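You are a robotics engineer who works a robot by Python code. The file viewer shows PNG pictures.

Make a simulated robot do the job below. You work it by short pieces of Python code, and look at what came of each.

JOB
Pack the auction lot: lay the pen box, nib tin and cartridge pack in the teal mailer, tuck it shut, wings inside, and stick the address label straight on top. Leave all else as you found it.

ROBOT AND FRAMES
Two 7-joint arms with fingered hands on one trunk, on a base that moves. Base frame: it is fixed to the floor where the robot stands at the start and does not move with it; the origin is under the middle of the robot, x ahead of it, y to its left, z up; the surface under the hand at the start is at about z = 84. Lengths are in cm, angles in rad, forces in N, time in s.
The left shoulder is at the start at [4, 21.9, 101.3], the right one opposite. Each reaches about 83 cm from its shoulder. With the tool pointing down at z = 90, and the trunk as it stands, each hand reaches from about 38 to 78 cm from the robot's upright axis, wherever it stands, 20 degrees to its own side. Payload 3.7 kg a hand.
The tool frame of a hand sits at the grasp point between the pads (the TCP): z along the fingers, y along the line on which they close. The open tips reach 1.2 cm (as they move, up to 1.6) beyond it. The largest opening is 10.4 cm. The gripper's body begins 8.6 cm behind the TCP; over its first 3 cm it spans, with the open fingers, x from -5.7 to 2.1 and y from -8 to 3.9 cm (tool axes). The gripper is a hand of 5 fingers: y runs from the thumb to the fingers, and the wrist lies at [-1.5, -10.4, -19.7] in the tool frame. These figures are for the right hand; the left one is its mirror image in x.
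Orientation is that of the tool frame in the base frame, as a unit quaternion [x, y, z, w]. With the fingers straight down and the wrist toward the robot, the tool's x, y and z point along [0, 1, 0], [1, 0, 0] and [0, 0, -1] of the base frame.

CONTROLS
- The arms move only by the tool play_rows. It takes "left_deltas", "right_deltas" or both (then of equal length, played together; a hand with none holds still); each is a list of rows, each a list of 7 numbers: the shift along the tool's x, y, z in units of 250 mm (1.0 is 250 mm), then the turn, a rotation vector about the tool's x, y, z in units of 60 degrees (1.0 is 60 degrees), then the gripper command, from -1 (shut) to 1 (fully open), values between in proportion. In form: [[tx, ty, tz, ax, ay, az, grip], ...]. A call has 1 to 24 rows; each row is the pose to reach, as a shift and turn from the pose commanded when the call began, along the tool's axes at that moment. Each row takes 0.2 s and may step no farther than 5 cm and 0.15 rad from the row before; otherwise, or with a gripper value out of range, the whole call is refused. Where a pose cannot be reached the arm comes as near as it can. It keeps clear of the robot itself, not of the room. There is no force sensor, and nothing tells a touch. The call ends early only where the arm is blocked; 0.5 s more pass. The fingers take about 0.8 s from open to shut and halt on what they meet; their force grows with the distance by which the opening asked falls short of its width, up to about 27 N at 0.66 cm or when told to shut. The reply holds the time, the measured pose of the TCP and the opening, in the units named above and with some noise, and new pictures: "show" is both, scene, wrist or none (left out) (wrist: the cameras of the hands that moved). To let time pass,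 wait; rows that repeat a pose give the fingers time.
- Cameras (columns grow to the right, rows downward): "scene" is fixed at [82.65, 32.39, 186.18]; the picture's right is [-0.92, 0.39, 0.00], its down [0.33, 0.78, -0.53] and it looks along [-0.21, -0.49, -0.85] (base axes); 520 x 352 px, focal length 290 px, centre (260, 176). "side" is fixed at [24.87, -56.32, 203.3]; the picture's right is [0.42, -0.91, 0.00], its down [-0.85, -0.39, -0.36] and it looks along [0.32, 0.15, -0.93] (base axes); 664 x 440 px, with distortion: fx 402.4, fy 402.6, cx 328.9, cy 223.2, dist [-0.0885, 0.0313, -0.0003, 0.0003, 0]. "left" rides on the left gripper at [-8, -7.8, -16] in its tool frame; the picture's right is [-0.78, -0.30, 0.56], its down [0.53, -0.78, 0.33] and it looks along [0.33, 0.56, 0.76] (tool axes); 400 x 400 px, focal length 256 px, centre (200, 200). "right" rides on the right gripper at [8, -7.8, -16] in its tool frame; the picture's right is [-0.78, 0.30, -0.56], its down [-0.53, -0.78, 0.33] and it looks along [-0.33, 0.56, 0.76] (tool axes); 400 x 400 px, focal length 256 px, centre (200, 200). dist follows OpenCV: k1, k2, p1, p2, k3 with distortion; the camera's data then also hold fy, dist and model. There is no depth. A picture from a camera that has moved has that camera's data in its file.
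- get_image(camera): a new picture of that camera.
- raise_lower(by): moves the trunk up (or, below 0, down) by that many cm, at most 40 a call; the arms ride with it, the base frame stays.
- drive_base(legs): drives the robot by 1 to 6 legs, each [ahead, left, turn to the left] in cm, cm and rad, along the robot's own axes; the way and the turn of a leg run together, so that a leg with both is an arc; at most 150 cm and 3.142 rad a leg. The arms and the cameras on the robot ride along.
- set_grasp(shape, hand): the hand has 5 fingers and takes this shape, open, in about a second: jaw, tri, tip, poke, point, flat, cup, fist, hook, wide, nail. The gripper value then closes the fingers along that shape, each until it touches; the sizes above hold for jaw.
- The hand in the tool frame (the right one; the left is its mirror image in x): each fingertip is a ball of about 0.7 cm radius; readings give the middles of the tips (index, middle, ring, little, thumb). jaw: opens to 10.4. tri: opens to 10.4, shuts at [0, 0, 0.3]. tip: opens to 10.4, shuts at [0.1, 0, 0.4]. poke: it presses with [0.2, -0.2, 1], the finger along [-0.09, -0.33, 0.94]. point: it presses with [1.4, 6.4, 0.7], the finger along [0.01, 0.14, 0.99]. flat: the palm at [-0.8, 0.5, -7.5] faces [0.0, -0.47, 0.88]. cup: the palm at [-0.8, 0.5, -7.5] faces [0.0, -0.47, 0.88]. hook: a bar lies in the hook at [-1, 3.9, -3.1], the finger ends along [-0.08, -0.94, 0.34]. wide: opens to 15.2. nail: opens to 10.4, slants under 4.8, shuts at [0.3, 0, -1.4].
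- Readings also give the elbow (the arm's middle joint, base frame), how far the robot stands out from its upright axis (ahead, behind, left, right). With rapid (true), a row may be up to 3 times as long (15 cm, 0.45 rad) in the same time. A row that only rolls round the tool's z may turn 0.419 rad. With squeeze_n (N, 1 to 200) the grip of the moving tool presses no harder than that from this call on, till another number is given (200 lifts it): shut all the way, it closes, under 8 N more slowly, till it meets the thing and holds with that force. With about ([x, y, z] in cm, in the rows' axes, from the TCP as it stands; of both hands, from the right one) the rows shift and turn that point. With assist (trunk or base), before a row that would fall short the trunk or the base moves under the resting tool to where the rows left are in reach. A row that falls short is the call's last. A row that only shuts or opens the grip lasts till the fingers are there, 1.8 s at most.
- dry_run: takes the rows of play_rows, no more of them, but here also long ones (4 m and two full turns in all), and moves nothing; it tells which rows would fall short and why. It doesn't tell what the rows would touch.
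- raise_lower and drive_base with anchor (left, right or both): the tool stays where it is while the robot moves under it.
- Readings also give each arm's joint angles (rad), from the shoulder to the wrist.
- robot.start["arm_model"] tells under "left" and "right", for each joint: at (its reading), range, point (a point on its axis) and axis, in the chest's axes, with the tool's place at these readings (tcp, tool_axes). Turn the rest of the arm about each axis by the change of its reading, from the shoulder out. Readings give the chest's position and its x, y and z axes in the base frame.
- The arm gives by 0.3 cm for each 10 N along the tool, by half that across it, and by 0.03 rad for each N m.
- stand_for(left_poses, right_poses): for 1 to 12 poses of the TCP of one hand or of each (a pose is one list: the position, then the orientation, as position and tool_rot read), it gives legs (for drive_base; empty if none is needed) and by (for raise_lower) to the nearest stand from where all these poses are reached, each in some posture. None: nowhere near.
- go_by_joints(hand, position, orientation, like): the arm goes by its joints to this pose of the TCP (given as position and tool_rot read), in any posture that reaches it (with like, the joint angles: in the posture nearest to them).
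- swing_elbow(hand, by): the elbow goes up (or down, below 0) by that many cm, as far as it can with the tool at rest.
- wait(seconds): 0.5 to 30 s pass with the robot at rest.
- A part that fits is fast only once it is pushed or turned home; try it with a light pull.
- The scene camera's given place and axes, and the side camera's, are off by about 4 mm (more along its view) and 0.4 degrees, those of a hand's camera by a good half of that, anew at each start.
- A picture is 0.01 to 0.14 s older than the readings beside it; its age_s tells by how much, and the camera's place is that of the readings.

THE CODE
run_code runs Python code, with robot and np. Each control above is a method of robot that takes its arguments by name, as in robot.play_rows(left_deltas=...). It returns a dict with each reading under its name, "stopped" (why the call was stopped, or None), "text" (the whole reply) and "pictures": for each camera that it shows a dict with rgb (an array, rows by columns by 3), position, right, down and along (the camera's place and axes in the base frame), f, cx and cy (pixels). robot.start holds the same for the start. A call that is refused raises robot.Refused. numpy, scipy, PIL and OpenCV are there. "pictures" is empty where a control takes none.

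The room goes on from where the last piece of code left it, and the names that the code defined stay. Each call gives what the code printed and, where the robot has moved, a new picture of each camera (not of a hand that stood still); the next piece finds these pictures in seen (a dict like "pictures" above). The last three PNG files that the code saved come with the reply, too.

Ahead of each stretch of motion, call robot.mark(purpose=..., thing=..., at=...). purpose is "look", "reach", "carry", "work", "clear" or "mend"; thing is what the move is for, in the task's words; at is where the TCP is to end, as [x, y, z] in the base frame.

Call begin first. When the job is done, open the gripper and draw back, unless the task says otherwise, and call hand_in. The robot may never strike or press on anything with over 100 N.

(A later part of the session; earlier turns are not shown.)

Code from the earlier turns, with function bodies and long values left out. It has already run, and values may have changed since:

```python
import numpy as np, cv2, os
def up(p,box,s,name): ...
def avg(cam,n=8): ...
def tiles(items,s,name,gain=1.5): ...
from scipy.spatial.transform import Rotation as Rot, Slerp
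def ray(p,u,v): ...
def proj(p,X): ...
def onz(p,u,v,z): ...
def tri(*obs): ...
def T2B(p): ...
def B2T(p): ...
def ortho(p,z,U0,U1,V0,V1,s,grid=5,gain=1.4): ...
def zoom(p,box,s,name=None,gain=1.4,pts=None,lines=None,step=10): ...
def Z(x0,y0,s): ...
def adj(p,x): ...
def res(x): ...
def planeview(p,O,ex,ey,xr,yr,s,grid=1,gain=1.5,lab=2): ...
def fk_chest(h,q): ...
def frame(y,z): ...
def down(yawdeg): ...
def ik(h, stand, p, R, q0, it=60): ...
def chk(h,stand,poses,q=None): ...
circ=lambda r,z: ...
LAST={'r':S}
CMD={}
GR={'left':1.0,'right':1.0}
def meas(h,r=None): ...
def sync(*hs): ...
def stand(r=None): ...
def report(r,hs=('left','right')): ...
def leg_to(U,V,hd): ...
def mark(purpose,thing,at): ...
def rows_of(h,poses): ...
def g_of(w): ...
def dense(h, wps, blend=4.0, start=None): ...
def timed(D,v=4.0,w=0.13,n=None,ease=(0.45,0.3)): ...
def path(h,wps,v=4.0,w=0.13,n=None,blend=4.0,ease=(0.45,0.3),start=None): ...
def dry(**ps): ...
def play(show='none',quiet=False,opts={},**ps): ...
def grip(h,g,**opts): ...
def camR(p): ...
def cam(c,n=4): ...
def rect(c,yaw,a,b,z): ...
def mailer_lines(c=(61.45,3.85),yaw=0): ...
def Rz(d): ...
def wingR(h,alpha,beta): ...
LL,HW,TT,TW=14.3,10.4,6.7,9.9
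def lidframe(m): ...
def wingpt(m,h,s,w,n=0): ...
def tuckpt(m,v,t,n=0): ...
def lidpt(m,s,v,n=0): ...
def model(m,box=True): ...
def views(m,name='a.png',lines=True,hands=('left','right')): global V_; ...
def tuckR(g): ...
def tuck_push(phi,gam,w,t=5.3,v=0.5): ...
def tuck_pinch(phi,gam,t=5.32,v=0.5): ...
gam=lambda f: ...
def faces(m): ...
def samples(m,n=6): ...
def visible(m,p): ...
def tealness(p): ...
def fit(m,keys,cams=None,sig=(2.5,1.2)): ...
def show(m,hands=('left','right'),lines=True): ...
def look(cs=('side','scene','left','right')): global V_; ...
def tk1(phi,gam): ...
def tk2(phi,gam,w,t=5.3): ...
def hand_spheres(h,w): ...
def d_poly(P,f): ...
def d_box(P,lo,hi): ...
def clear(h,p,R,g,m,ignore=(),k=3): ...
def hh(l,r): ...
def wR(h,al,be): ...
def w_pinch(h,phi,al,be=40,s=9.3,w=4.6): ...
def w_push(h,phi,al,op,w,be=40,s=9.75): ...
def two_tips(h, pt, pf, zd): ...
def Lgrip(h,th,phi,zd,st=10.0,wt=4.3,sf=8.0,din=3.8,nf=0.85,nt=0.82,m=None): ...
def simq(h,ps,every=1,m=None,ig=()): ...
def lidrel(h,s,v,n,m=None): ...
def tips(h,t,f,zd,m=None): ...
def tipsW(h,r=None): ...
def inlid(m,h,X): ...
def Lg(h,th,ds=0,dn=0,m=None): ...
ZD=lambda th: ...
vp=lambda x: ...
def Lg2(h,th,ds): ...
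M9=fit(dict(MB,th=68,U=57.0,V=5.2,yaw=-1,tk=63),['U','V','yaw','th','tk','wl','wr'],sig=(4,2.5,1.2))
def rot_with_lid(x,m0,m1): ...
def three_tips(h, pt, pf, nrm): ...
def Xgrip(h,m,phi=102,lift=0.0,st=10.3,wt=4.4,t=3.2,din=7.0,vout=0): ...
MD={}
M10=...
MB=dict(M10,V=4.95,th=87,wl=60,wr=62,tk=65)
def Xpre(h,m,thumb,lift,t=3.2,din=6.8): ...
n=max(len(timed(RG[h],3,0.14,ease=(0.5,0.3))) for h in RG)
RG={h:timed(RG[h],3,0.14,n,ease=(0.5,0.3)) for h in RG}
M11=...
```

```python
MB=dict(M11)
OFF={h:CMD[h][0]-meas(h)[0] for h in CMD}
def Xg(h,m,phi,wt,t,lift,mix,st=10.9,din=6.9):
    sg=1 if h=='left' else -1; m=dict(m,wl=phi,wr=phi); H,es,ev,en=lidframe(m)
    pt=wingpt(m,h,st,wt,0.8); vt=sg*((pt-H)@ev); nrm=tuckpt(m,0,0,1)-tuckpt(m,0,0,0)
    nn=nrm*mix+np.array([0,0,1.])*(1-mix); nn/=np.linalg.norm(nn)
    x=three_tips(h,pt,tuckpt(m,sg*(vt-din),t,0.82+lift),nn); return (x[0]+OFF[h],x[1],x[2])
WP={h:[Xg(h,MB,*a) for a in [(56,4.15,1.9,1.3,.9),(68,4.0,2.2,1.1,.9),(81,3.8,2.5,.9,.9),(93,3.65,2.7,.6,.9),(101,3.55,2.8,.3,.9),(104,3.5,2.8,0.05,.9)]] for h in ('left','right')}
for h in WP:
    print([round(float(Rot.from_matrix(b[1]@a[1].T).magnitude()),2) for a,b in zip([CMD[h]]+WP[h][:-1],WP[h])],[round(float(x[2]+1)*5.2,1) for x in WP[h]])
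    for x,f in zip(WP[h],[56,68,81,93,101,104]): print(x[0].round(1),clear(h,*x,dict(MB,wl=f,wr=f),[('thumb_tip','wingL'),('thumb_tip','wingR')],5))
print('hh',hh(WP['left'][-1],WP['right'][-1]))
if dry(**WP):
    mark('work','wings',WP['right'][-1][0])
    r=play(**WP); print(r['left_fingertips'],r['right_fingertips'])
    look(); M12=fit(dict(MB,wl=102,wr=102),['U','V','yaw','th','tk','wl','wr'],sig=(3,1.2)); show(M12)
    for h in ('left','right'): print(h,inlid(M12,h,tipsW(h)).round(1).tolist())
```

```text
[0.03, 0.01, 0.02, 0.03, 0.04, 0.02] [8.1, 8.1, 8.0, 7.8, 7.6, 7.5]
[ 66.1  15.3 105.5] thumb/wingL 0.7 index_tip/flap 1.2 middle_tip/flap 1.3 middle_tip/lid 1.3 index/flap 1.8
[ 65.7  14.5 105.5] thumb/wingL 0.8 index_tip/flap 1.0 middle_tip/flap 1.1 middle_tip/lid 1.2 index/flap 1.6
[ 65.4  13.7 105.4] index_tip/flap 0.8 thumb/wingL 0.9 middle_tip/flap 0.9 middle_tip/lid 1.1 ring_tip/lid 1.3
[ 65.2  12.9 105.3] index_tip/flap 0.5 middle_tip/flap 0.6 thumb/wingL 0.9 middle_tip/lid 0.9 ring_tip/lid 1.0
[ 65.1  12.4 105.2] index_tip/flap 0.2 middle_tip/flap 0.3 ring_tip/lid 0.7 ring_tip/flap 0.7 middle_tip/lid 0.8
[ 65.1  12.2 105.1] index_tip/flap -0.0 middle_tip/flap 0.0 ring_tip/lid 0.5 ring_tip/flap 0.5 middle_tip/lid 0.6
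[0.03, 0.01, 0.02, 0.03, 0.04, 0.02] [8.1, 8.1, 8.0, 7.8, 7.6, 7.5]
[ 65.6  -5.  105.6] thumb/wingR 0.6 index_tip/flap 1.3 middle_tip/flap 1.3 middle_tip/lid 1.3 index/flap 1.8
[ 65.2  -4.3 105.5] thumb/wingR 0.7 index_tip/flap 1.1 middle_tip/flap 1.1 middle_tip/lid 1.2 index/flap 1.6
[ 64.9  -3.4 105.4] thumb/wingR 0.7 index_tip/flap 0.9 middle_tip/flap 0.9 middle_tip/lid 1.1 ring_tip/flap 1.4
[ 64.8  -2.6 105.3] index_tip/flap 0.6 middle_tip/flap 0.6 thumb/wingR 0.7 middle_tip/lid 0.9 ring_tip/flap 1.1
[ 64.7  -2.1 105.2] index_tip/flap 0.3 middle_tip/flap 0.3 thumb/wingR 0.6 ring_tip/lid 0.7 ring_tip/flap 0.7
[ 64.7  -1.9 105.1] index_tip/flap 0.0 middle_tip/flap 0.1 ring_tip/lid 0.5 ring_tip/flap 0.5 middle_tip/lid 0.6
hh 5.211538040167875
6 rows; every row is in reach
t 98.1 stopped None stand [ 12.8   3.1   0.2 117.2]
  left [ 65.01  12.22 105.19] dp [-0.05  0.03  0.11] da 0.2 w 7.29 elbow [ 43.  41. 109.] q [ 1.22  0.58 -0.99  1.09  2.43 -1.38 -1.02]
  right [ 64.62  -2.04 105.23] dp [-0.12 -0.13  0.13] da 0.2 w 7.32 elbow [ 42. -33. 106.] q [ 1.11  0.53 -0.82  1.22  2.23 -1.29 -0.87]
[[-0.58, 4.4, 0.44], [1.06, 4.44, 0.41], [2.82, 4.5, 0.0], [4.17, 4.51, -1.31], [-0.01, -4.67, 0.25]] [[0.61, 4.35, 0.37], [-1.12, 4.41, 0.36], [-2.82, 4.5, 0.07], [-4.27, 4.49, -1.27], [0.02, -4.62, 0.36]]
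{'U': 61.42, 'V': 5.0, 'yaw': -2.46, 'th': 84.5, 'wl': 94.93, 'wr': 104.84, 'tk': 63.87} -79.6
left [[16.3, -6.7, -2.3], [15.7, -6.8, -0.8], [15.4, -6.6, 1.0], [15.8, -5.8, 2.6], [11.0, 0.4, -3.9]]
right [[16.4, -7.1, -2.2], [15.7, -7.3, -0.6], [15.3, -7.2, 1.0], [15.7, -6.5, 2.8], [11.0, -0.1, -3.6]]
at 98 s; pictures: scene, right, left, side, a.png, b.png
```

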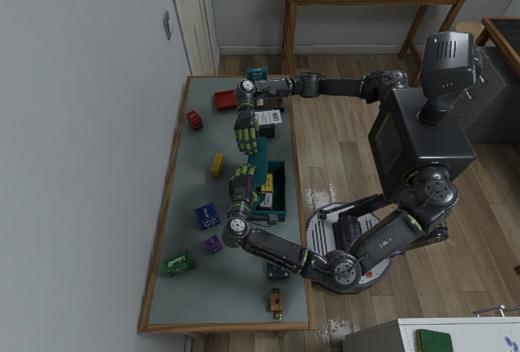

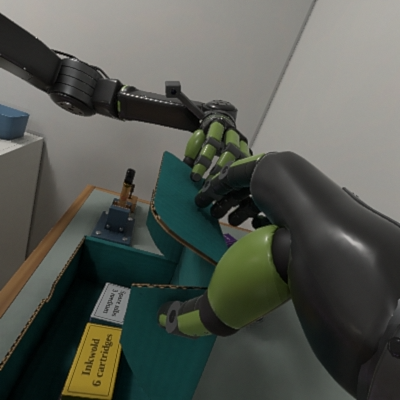

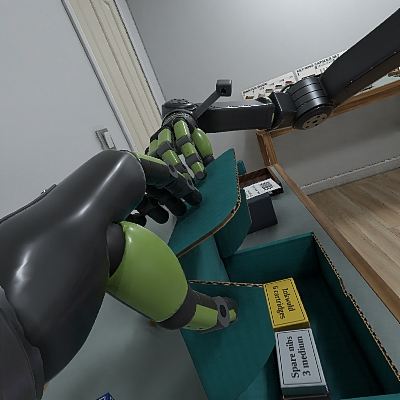

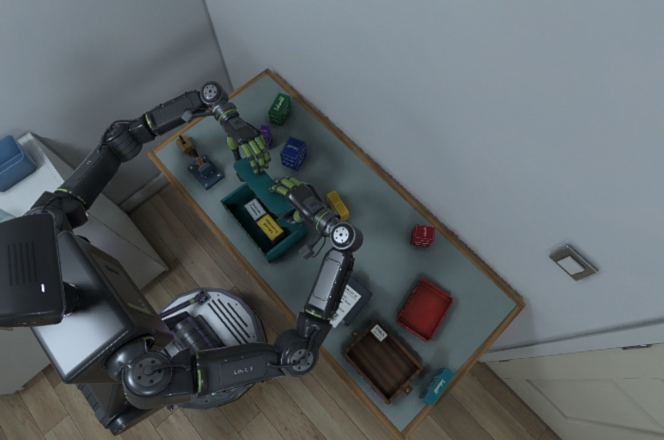

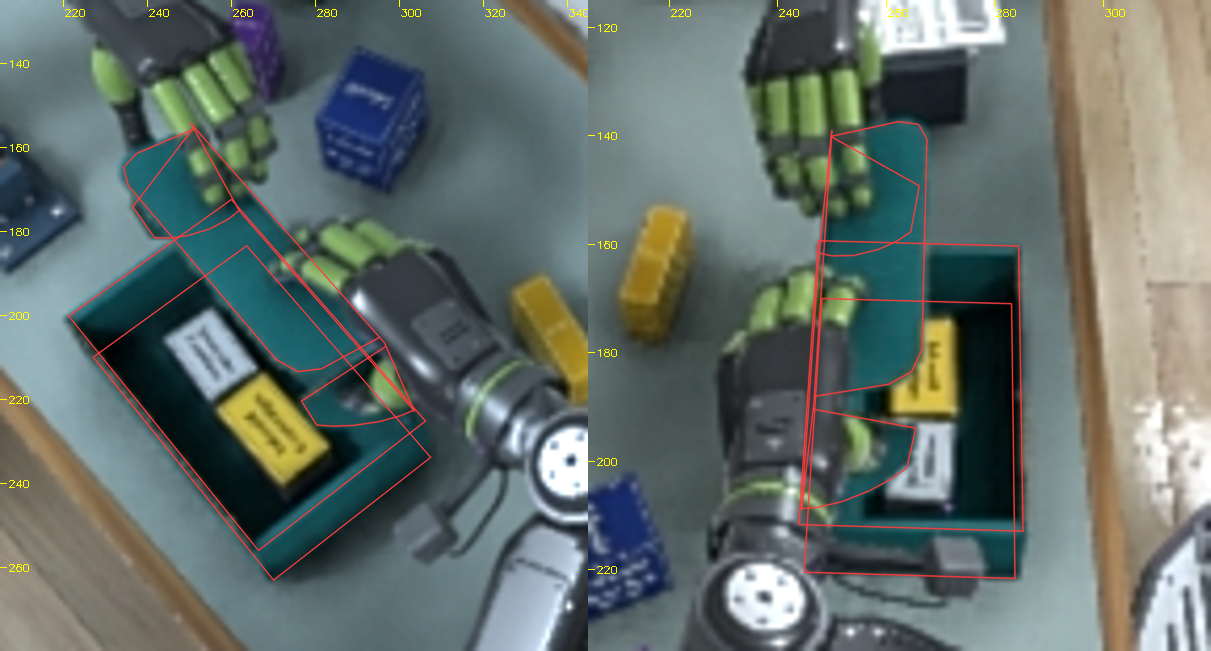

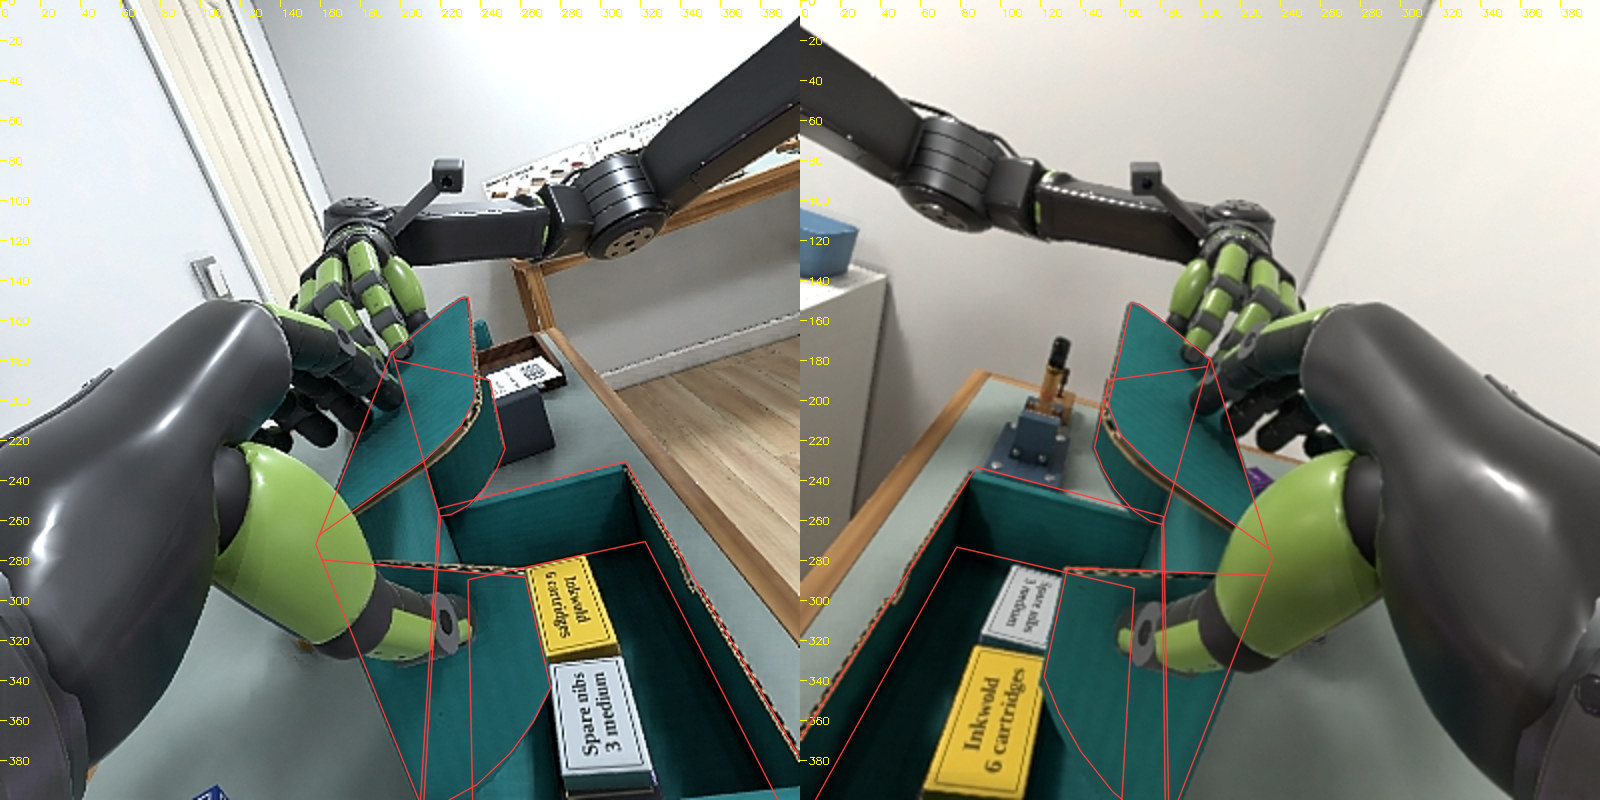

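```python
MB=dict(M12); X0={h:(*CMD[h],GR[h]) for h in CMD}
def lower(h,th,dz,dv=0,du=0):
    x=rot_with_lid(X0[h],MB,dict(MB,th=th)); return (x[0]+[du,dv,-dz],x[1],x[2])
LW={h:[lower(h,th,dz,(-0.25*k if h=='left' else 0),0.3*k) for th,dz,k in [(83.5,.3,.5),(80.5,.45,1),(76,.5,1),(71,.5,1),(66,.5,1),(62,.5,1)]] for h in CMD}
print([round(float(vp(x)),1) for x in LW['left']],[round(float(vp(lower('left',t,.5,-.25,.3))),1) for t in (56,52,48,44)])
if dry(**LW):
    mark('work','lid',LW['right'][-1][0])
    r=play(**LW); print(r['left_fingertips'],r['right_fingertips'])
    look(); M13=fit(dict(MB,th=63,tk=68,wl=98),['U','V','yaw','th','tk','wl','wr'],sig=(4,2.5,1.2)); show(M13)
    for h in ('left','right'): print(h,inlid(M13,h,tipsW(h)).round(1).tolist())
```

```text
[12.3, 11.5, 10.3, 9.0, 7.7, 6.7] [5.3, 4.4, 3.5, 2.6]
6 rows; every row is in reach
t 100.0 stopped None stand [ 12.6   3.2   0.2 117.2]
  left [ 60.6   12.24 102.27] dp [0.06 0.1  0.23] da 0.1 w 7.76 elbow [ 37.  46. 106.] q [ 1.03  0.78 -0.92  1.52  2.35 -1.13 -1.29]
  right [ 59.98  -1.88 102.28] dp [-0.2  -0.18  0.11] da 0.3 w 7.33 elbow [ 37. -38. 102.] q [ 0.9   0.69 -0.74  1.64  2.1  -1.07 -1.08]
[[-0.58, 4.28, 0.39], [1.13, 4.52, 0.28], [2.79, 3.73, 0.1], [4.17, 4.08, -1.23], [-0.13, -4.48, 0.4]] [[0.61, 4.35, 0.37], [-1.18, 4.48, 0.32], [-2.82, 4.5, 0.07], [-4.27, 4.49, -1.27], [0.02, -4.62, 0.36]]
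{'U': 61.46, 'V': 5.08, 'yaw': -3.03, 'th': 61.66, 'wl': 100.34, 'wr': 106.95, 'tk': 69.76} -65.0
left [[15.8, -6.9, -2.1], [15.3, -7.0, -0.4], [14.3, -6.3, 1.0], [14.9, -5.7, 2.7], [10.6, -0.1, -3.8]]
right [[15.9, -7.0, -2.1], [15.3, -7.1, -0.4], [14.8, -7.1, 1.2], [15.2, -6.3, 2.9], [10.4, 0.0, -3.5]]
at 100 s; pictures: scene, right, left, side, a.png, b.png
```

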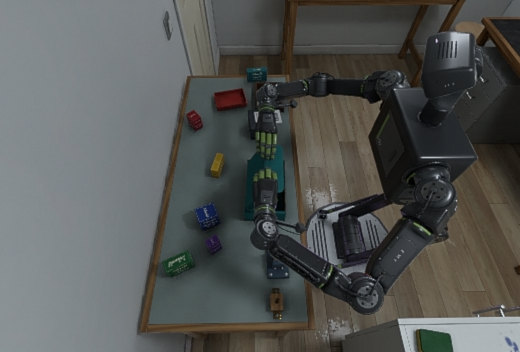

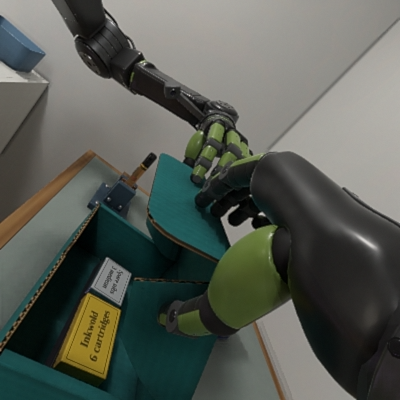

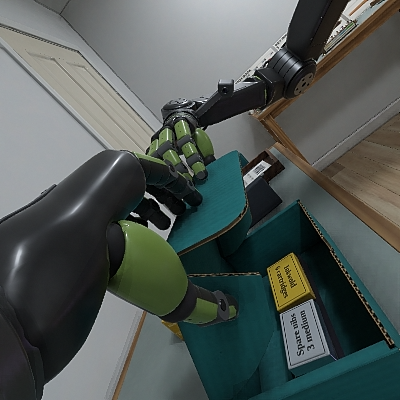

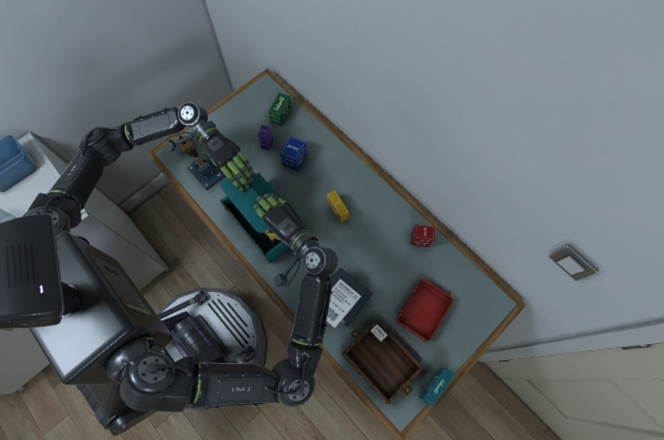

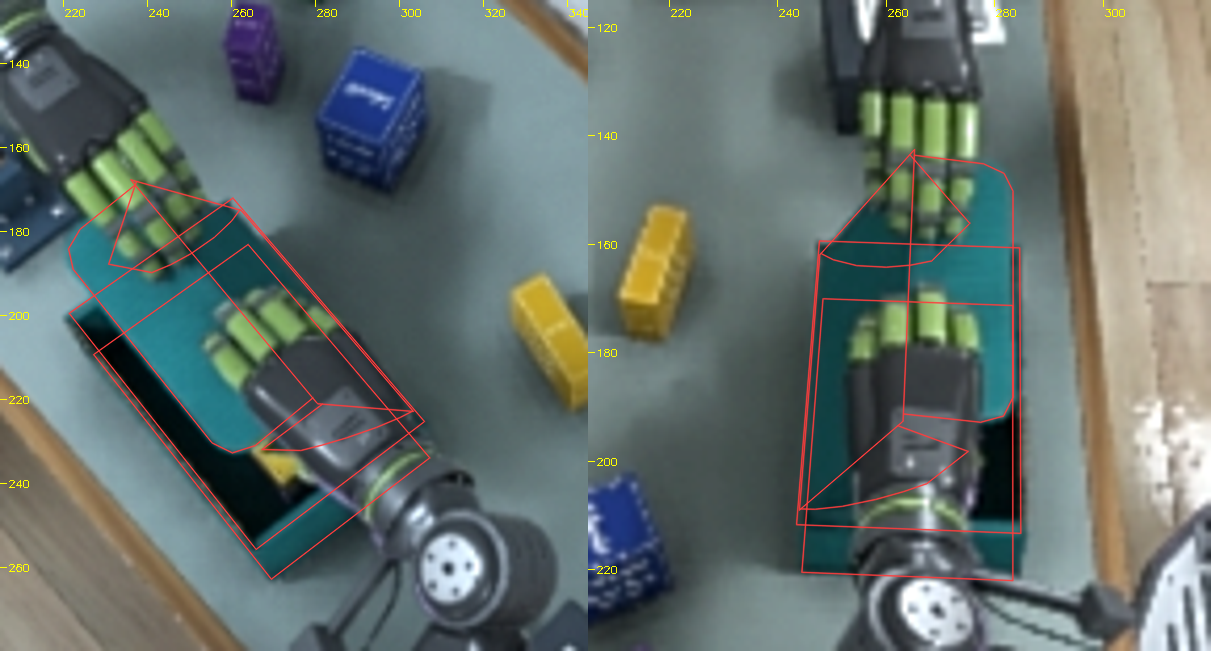

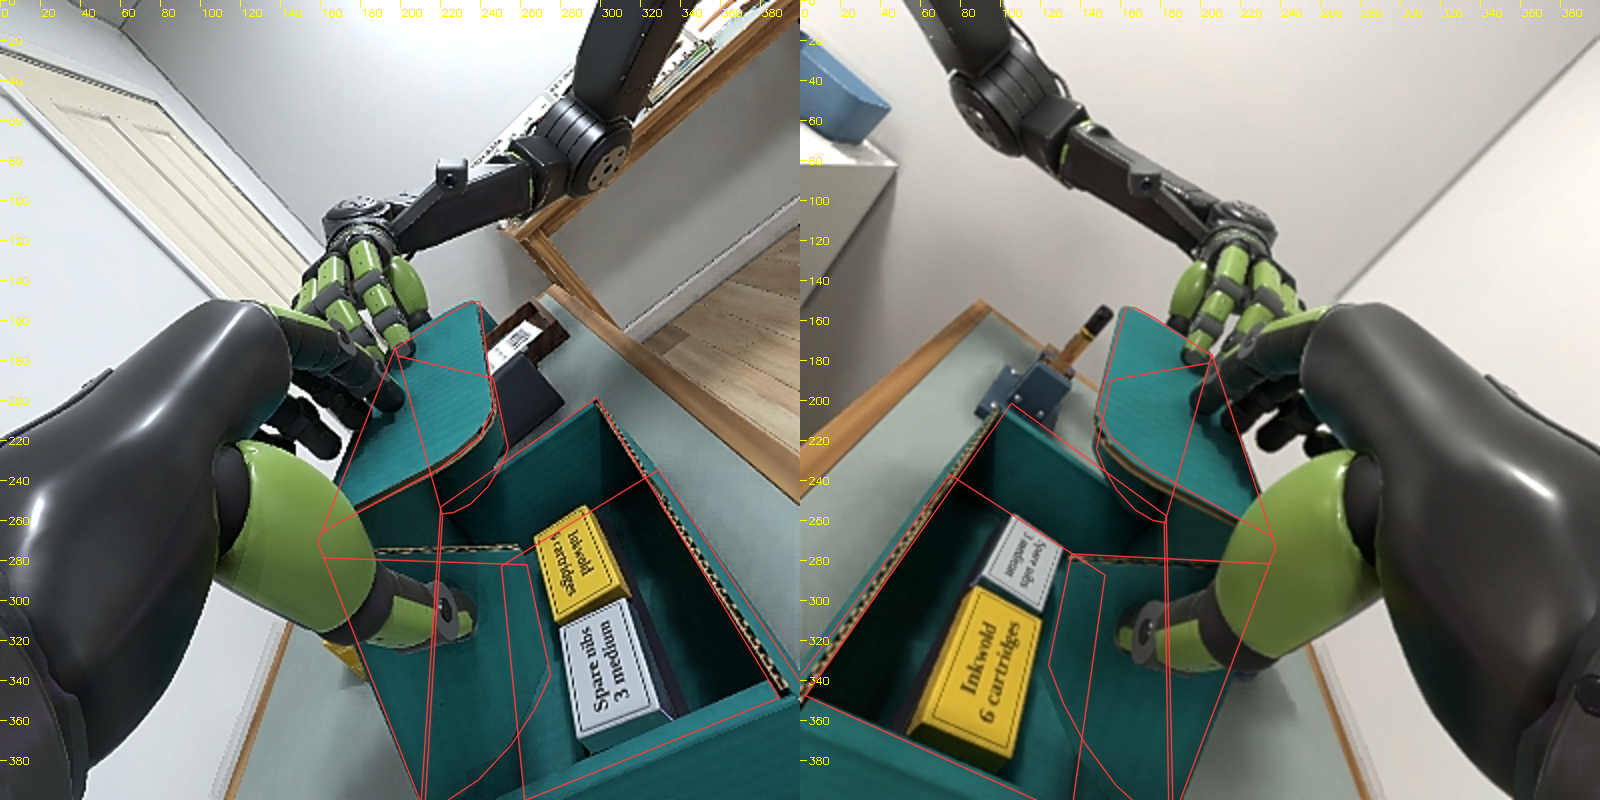

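```python
MB=dict(M13); X0={h:(*CMD[h],GR[h]) for h in CMD}; PIV={h:tipsW(h)[1] for h in CMD}
def lower2(h,th,frac,m0=None):
    m0=m0 or MB; m1=dict(m0,th=th)
    pv=rot_with_lid((PIV[h],np.eye(3),0),m0,m1)[0]; Q=rot_with_lid((PIV[h],np.eye(3),0),m0,dict(m0,th=m0['th']+frac*(th-m0['th'])))[1]
    return (pv+Q@(X0[h][0]-PIV[h]),Q@X0[h][1],X0[h][2])
LW={h:[lower2(h,th,0.4) for th in (59,55,51,47.5,45)] for h in CMD}
print([round(float(vp(x)),1) for x in LW['left']])
for h in LW: print(clear(h,*LW[h][-1],dict(MB,th=45),(),7), inlid(dict(MB,th=45),h,LW[h][-1][0]+np.array(LAST['r'][h+'_fingertips'])@LW[h][-1][1].T).round(1).tolist())
if dry(**LW):
    mark('work','lid',LW['right'][-1][0])
    r=play(**LW); print(r['left_fingertips'],r['right_fingertips'])
    look(); M14=fit(dict(MB,th=45),['U','V','yaw','th','tk','wl','wr'],sig=(4,2.5,1.2)); show(M14)
    for h in ('left','right'): print(h,inlid(M14,h,tipsW(h)).round(1).tolist())
```

```text
[6.1, 5.3, 4.4, 3.7, 3.2]
middle_tip/flap -0.3 thumb_tip/wingL -0.1 ring_tip/lid 0.0 ring_tip/flap 0.0 index_tip/flap 0.1 middle_tip/lid 0.2 middle/flap 0.3 [[15.9, -7.0, -2.1], [15.2, -7.1, -0.6], [14.0, -6.4, 0.6], [14.2, -5.8, 2.4], [11.1, -0.1, -4.8]]
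middle_tip/flap -0.3 middle_tip/lid 0.0 index_tip/flap 0.1 thumb_tip/wingR 0.1 ring_tip/lid 0.2 ring_tip/flap 0.2 middle/flap 0.4 [[15.9, -7.2, -1.9], [15.1, -7.3, -0.4], [14.3, -7.3, 1.1], [14.4, -6.5, 2.9], [10.8, -0.2, -4.2]]
5 rows; every row is in reach
t 101.5 stopped None stand [ 12.6   3.2   0.2 117.2]
  left [57.47 12.28 99.28] dp [ 0.08 -0.03  0.08] da 0.4 w 7.66 elbow [ 34.  49. 105.] q [ 0.88  0.88 -0.89  1.7   2.34 -1.01 -1.43]
  right [56.83 -1.6  99.43] dp [-0.19 -0.07  0.05] da 0.4 w 7.27 elbow [ 34. -39. 101.] q [ 0.77  0.76 -0.74  1.8   2.06 -0.96 -1.18]
[[-0.62, 4.2, 0.54], [1.18, 4.61, 0.33], [2.79, 3.73, 0.1], [4.17, 4.08, -1.23], [-0.01, -4.51, 0.31]] [[0.61, 4.35, 0.37], [-1.18, 4.48, 0.32], [-2.82, 4.5, 0.07], [-4.27, 4.49, -1.27], [0.02, -4.62, 0.36]]
{'U': 61.61, 'V': 5.1, 'yaw': -3.1, 'th': 43.62, 'wl': 105.59, 'wr': 101.57, 'tk': 71.69} -78.6
left [[16.0, -7.1, -1.9], [15.3, -7.3, -0.2], [14.1, -6.4, 0.9], [14.3, -5.9, 2.8], [11.3, -0.1, -4.4]]
right [[16.3, -7.0, -1.7], [15.4, -7.2, -0.2], [14.6, -7.2, 1.3], [14.6, -6.4, 3.1], [11.2, -0.1, -4.1]]
at 102 s; pictures: scene, right, left, side, a.png, b.png
```

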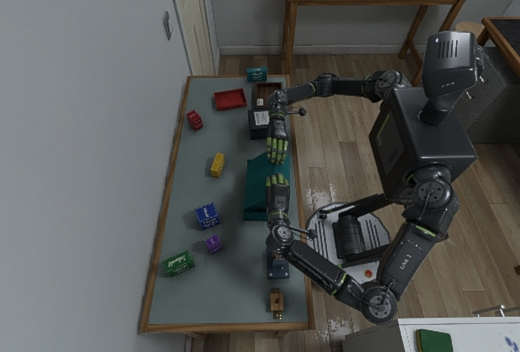

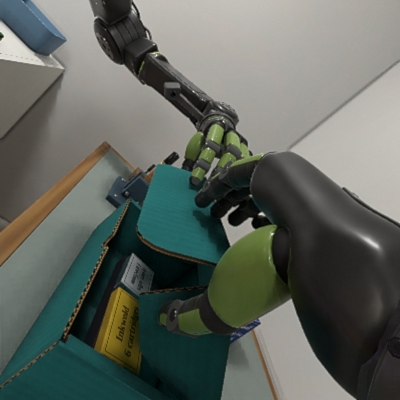

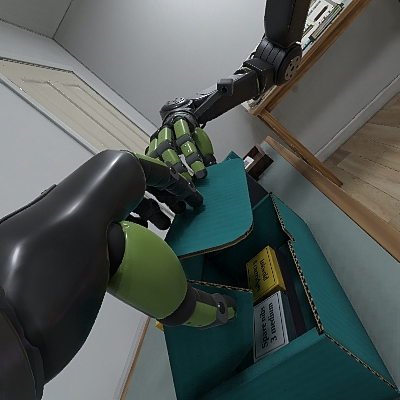

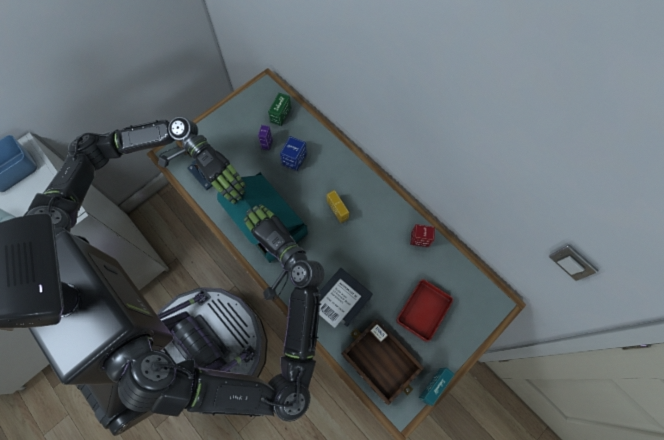

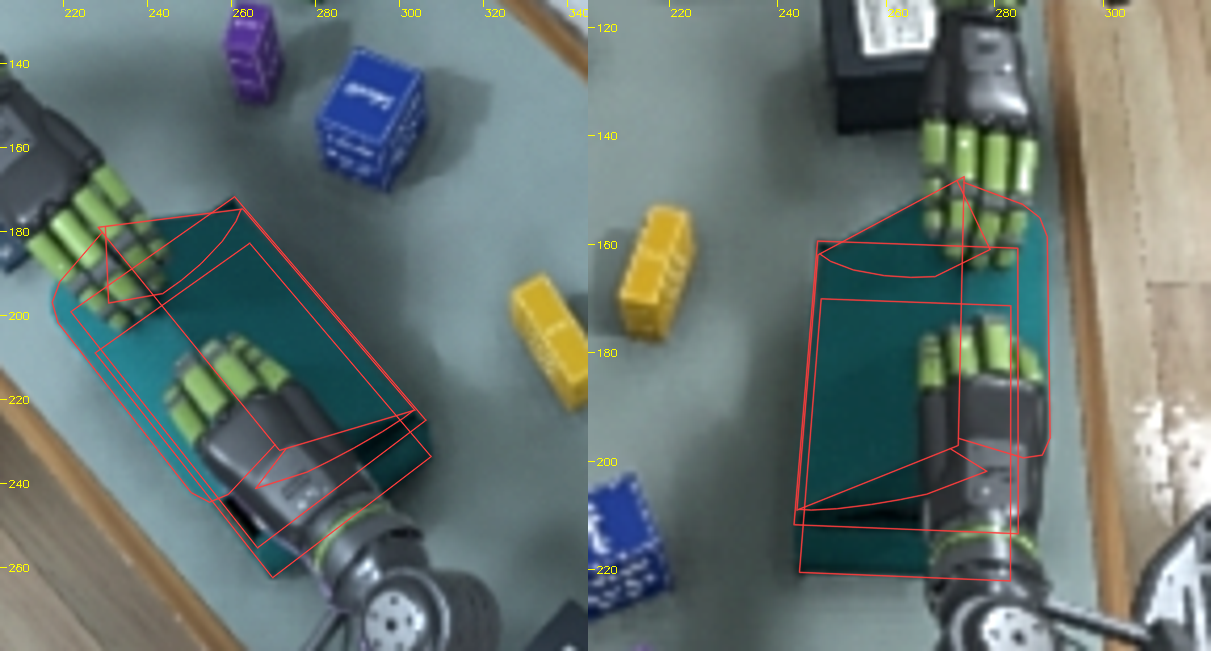

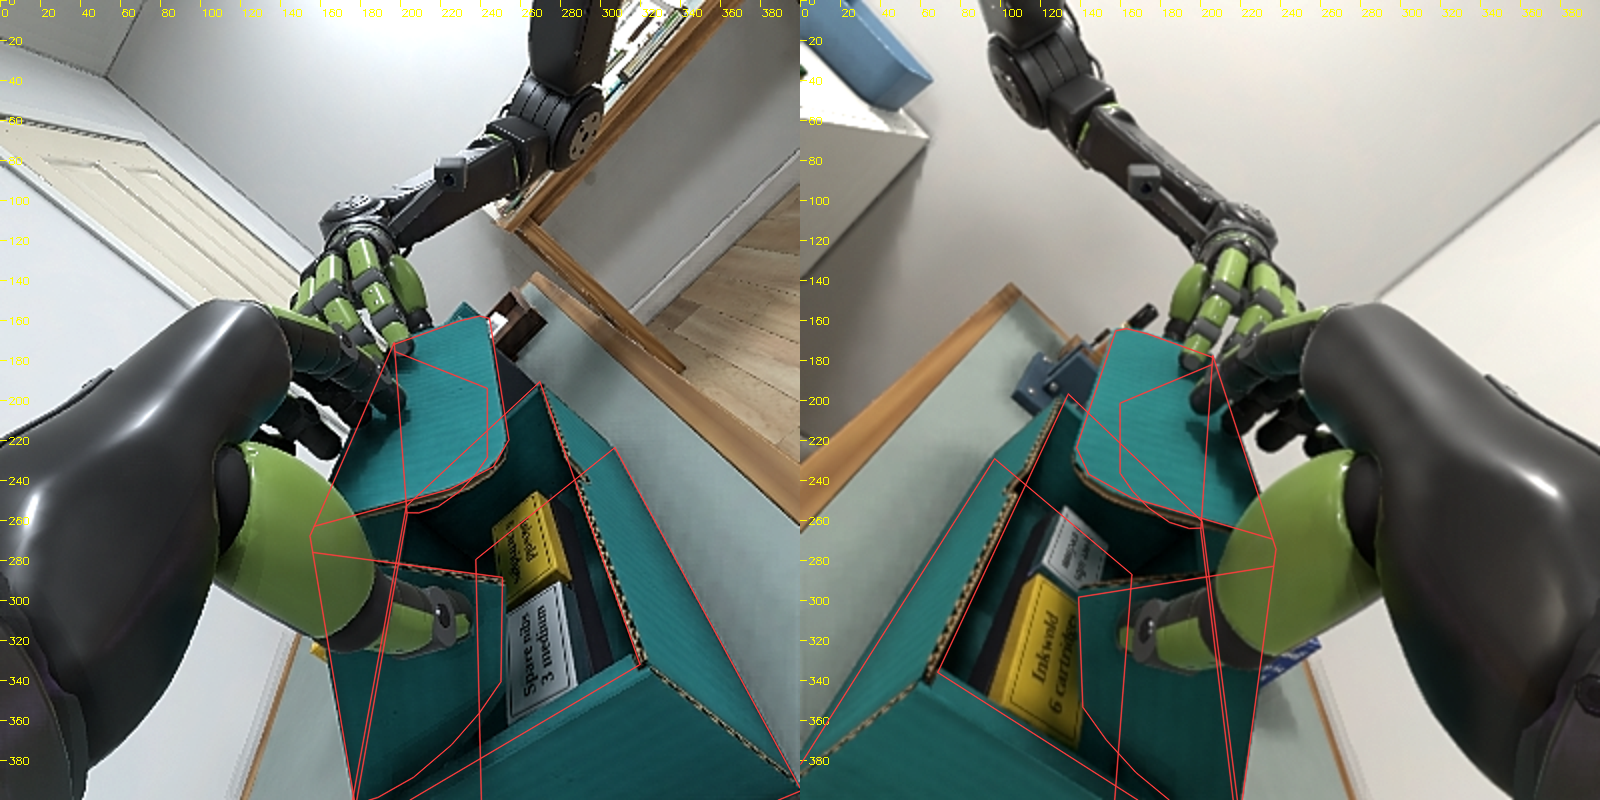

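```python
MB=dict(M14,th=44.3,tk=69,wl=88,wr=88); OFF={h:CMD[h][0]-meas(h)[0] for h in CMD}
def straddle(th,phi,t=5.2,sf=7.5,v=-2.4,nt=0.82,nf=0.82,m=None):
    m=dict(m or MB,th=th,tk=phi); H,es,ev,en=lidframe(m)
    x=three_tips('right',tuckpt(m,v,t,nt),lidpt(m,sf,v+0.6,nf),en*.5+np.array([0,0,.5])); return (x[0]+OFF['right'],x[1],x[2])
def roll(h,deg,x0=None,piv=None):
    x0=x0 or (*CMD[h],GR[h]); piv=tipsW(h)[1] if piv is None else piv; sg=1 if h=='left' else -1
    ax=x0[1][:,0]*np.sign(x0[1][0,0]); Q=Rot.from_rotvec(ax*np.radians(sg*deg)).as_matrix()
    return (piv+Q@(x0[0]-piv),Q@x0[1],x0[2])
xl=roll('left',20); print('left thumb',inlid(MB,'left',xl[0]+np.array(LAST['r']['left_fingertips'])@xl[1].T).round(1).tolist(),vp(xl))
xr=roll('right',16); pre=straddle(44.3,69,t=5.4,nt=2.0,nf=2.0)
sl=Slerp([0,1],Rot.from_matrix([xr[1],pre[1]]))
W=[(xr[0]+[0,-0.6,0.7],xr[1],xr[2]),((xr[0]+pre[0])/2+[-0.8,-2.2,2.8],sl(0.4).as_matrix(),g_of(9)),(pre[0]+[0,-0.6,1.6],sl(0.85).as_matrix(),pre[2]),pre]
PR=path('right',W,v=3,w=0.14,blend=1.5,ease=(0.5,0.4))
PL=[roll('left',a) for a in (4,10,16,20)]
simq('right',PR,1); print([round(float(hh(PL[min(i,3)],x)),1) for i,x in enumerate(PR)])
for th,phi in [(44.3,69),(40,88),(36,107),(30,110),(22,107)]:
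    x=straddle(th,phi); m=dict(MB,th=th,tk=phi); tip=tuckpt(m,0,TT); Hh,es,ev,en=lidframe(m)
    print(th,phi,x[0].round(1),'op %.1f'%((x[2]+1)*5.2),'tip fwd of hinge %.2f z %.2f'%(-(tip-Hh)@(Rz(m['yaw'])@[1,0,0]),tip[2]),'hh %.1f'%hh(PL[-1],x),clear('right',*x,m,(),6))
dry(left=PL,right=PR)
```

```text
left thumb [[16.0, -6.9, -2.1], [15.3, -7.2, -0.5], [14.3, -6.3, 0.8], [14.7, -6.2, 2.8], [13.6, 1.4, -3.1]] 11.074462636390155
0 [57.  -1.8 99.8] q [ 0.8  0.8 -0.8  1.8  2.  -1.  -1.1] e 0.0/0 ext 41 elb [ 35. -40. 102.] thumb_tip/wingR -0.7 middle_tip/flap -0.0
1 [ 56.9  -2.3 100.5] q [ 0.9  0.8 -0.8  1.9  1.9 -1.  -0.9] e 0.0/0 ext 40 elb [ 36. -40. 104.] thumb_tip/wingR 0.1 middle_tip/flap 0.2
2 [ 56.8  -2.7 101.3] q [ 1.   0.8 -0.9  1.9  1.8 -1.  -0.8] e 0.0/0 ext 39 elb [ 37. -40. 106.] middle_tip/flap 0.4 middle_tip/lid 0.4
3 [ 56.9  -2.5 101.6] q [ 1.   0.8 -0.9  2.   1.7 -1.  -0.5] e 0.0/0 ext 37 elb [ 37. -41. 107.] middle_tip/lid 0.5 middle_tip/flap 0.5
4 [ 57.   -2.3 102. ] q [ 1.1  0.8 -1.   2.   1.6 -1.  -0.3] e 0.0/0 ext 36 elb [ 37. -41. 108.] middle_tip/flap 0.8 middle_tip/lid 0.8
5 [ 57.   -2.1 102.3] q [ 1.1  0.8 -1.   2.   1.4 -1.  -0.1] e 0.0/0 ext 35 elb [ 38. -40. 109.] index_tip/flap 0.8 index_tip/lid 0.8
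6 [ 57.1  -2.  102.7] q [ 1.2  0.8 -1.   2.1  1.3 -1.1  0.1] e 0.0/0 ext 35 elb [ 39. -40. 109.] index_tip/lid 1.0 index_tip/flap 1.0
7 [ 57.2  -1.8 103. ] q [ 1.2  0.8 -1.   2.1  1.3 -1.1  0.3] e 0.0/0 ext 34 elb [ 40. -39. 110.] thumb_tip/flap 1.4 index_tip/flap 1.4
8 [ 57.5  -1.1 102.8] q [ 1.3  0.7 -1.1  2.1  1.2 -1.2  0.5] e 0.0/0 ext 34 elb [ 41. -38. 110.] thumb_tip/flap 1.2 index_tip/lid 1.7
9 [ 57.8  -0.5 102.6] q [ 1.3  0.7 -1.1  2.1  1.1 -1.3  0.6] e 0.0/0 ext 35 elb [ 42. -36. 111.] thumb_tip/flap 1.3 index_tip/lid 2.0
10 [ 58.1   0.2 102.4] q [ 1.3  0.6 -1.1  2.   1.1 -1.4  0.8] e 0.0/0 ext 36 elb [ 43. -35. 111.] thumb_tip/flap 1.4 index_tip/lid 2.3
11 [ 58.4   0.9 102.1] q [ 1.4  0.5 -1.2  2.   1.1 -1.5  0.9] e 0.0/0 ext 37 elb [ 44. -33. 112.] thumb_tip/flap 1.6 index_tip/lid 2.5
12 [ 58.7   1.6 101.9] q [ 1.4  0.5 -1.2  1.9  1.1 -1.6  1.1] e 0.0/0 ext 38 elb [ 45. -31. 113.] thumb_tip/flap 1.8 index_tip/lid 2.6
13 [ 59.1   2.3 101.6] q [ 1.5  0.4 -1.3  1.9  1.1 -1.6  1.2] e 0.0/0 ext 40 elb [ 46. -29. 115.] thumb_tip/flap 1.9 index_tip/lid 2.7
14 [ 59.1   2.6 100.9] q [ 1.5  0.4 -1.3  1.8  1.1 -1.7  1.3] e 0.0/0 ext 41 elb [ 47. -28. 116.] thumb_tip/flap 1.5 index_tip/lid 2.1
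15 [ 59.1   2.8 100.3] q [ 1.5  0.3 -1.4  1.8  1.2 -1.7  1.4] e 0.0/0 ext 42 elb [ 47. -27. 117.] thumb_tip/flap 1.2 index_tip/lid 1.5
16 [ 59.1   2.9 100. ] q [ 1.6  0.3 -1.4  1.7  1.2 -1.7  1.4] e 0.0/0 ext 42 elb [ 47. -27. 118.] thumb_tip/flap 1.1 index_tip/lid 1.2
[5.1, 5.4, 5.6, 5.2, 4.9, 4.7, 4.6, 4.6, 4.3, 4.2, 4.2, 4.2, 4.3, 4.4, 4.4, 3.8, 3.4]
44.3 69 [59.   2.9 99.1] op 9.5 tip fwd of hinge 16.32 z 98.84 hh 3.1 thumb_tip/flap -0.1 middle_tip/lid 0.0 index_tip/lid 0.0 ring_tip/lid 0.4 index/lid 0.6 middle/lid 0.7
40 88 [58.9  2.9 97.6] op 8.5 tip fwd of hinge 15.44 z 95.86 hh 3.0 thumb_tip/flap -0.2 middle_tip/lid 0.0 index_tip/lid 0.0 ring_tip/lid 0.3 thumb/flap 0.6 index/lid 0.6
36 107 [59.1  2.9 96.4] op 7.2 tip fwd of hinge 13.75 z 93.72 hh 2.8 thumb_tip/flap -0.2 middle_tip/lid 0.0 index_tip/lid 0.0 ring_tip/lid 0.3 thumb/flap 0.5 index/lid 0.6
30 110 [58.8  2.9 95.2] op 7.0 tip fwd of hinge 13.55 z 92.20 hh 2.6 thumb_tip/flap -0.2 middle_tip/lid 0.0 index_tip/lid 0.0 ring_tip/lid 0.3 thumb/flap 0.5 index/lid 0.6
22 107 [58.3  3.  93.8] op 7.2 tip fwd of hinge 13.84 z 90.33 hh 2.5 thumb_tip/wallF -0.6 thumb_tip/flap -0.2 middle_tip/lid -0.0 index_tip/lid -0.0 ring_tip/lid 0.2 thumb/wallF 0.3
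17 rows; every row is in reach
at 102 s; pictures: scene, side
```

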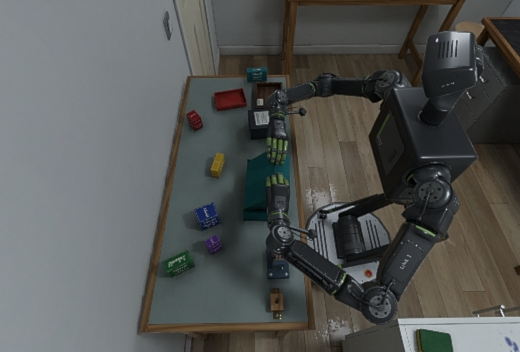

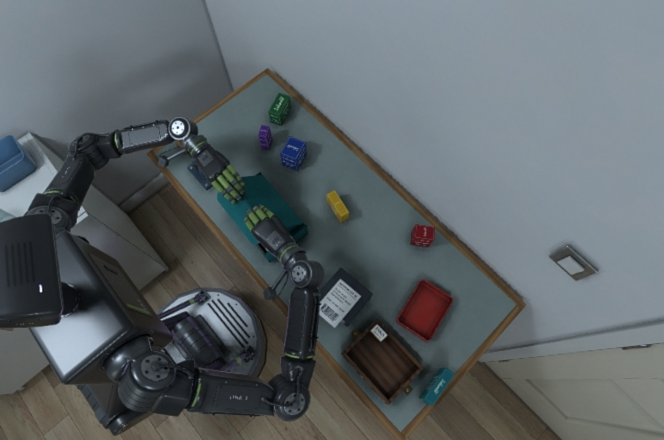

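```python
pre=straddle(44.3,69,t=5.1,nt=1.9,nf=1.9)
W=[(xr[0]+[0,-0.6,1.2],xr[1],xr[2]),((xr[0]+pre[0])/2+[-0.8,-2.2,3.0],sl(0.4).as_matrix(),g_of(9)),(pre[0]+[0,-0.6,1.6],sl(0.85).as_matrix(),pre[2]),pre]
PR=path('right',W,v=3,w=0.145,blend=1.5,ease=(0.6,0.45))
PL=[roll('left',a) for a in (5,11,16,19)]
mark('reach','tuck flap',pre[0])
if dry(left=PL,right=PR):
    r=play(left=PL,right=PR); print(r['left_fingertips'],r['right_fingertips'])
    look(); M15=fit(MB,['U','V','yaw','th','tk','wl','wr'],sig=(4,2.5,1.2)); show(M15)
    for h in ('left','right'): print(h,inlid(M15,h,tipsW(h)).round(1).tolist())
```

```text
16 rows; every row is in reach
t 105.3 stopped None stand [ 12.6   3.2   0.2 117.2]
  left [ 57.26  12.97 100.69] dp [ 0.1  -0.02  0.12] da 0.2 w 7.53 elbow [ 36.  49. 110.] q [ 1.15  0.92 -1.06  1.83  2.03 -1.02 -1.03]
  right [ 59.05   2.82 100.01] dp [-0.16 -0.08 -0.01] da 0.4 w 10.31 elbow [ 47. -26. 114.] q [ 1.44  0.29 -1.27  1.74  1.08 -1.79  1.37]
[[-0.6, 4.45, 0.4], [1.14, 4.33, 0.44], [2.82, 4.39, 0.0], [4.17, 4.3, -1.3], [-0.04, -4.57, 0.4]] [[0.58, 5.5, 0.45], [-1.1, 5.88, 0.38], [-2.82, 5.97, 0.0], [-4.16, 5.4, -1.75], [0.04, -6.02, 0.18]]
{'U': 61.97, 'V': 5.2, 'yaw': -3.77, 'th': 43.71, 'wl': 88.73, 'wr': 89.56, 'tk': 69.76} -56.3
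left [[16.5, -7.3, -1.9], [15.5, -7.2, -0.5], [14.8, -7.1, 1.1], [15.0, -6.5, 2.9], [13.8, 1.2, -3.3]]
right [[8.0, -8.5, 1.4], [7.7, -6.8, 1.7], [7.8, -5.1, 2.1], [9.2, -3.8, 3.3], [18.2, -7.8, -4.0]]
at 105 s; pictures: scene, right, left, side, a.png, b.png
```

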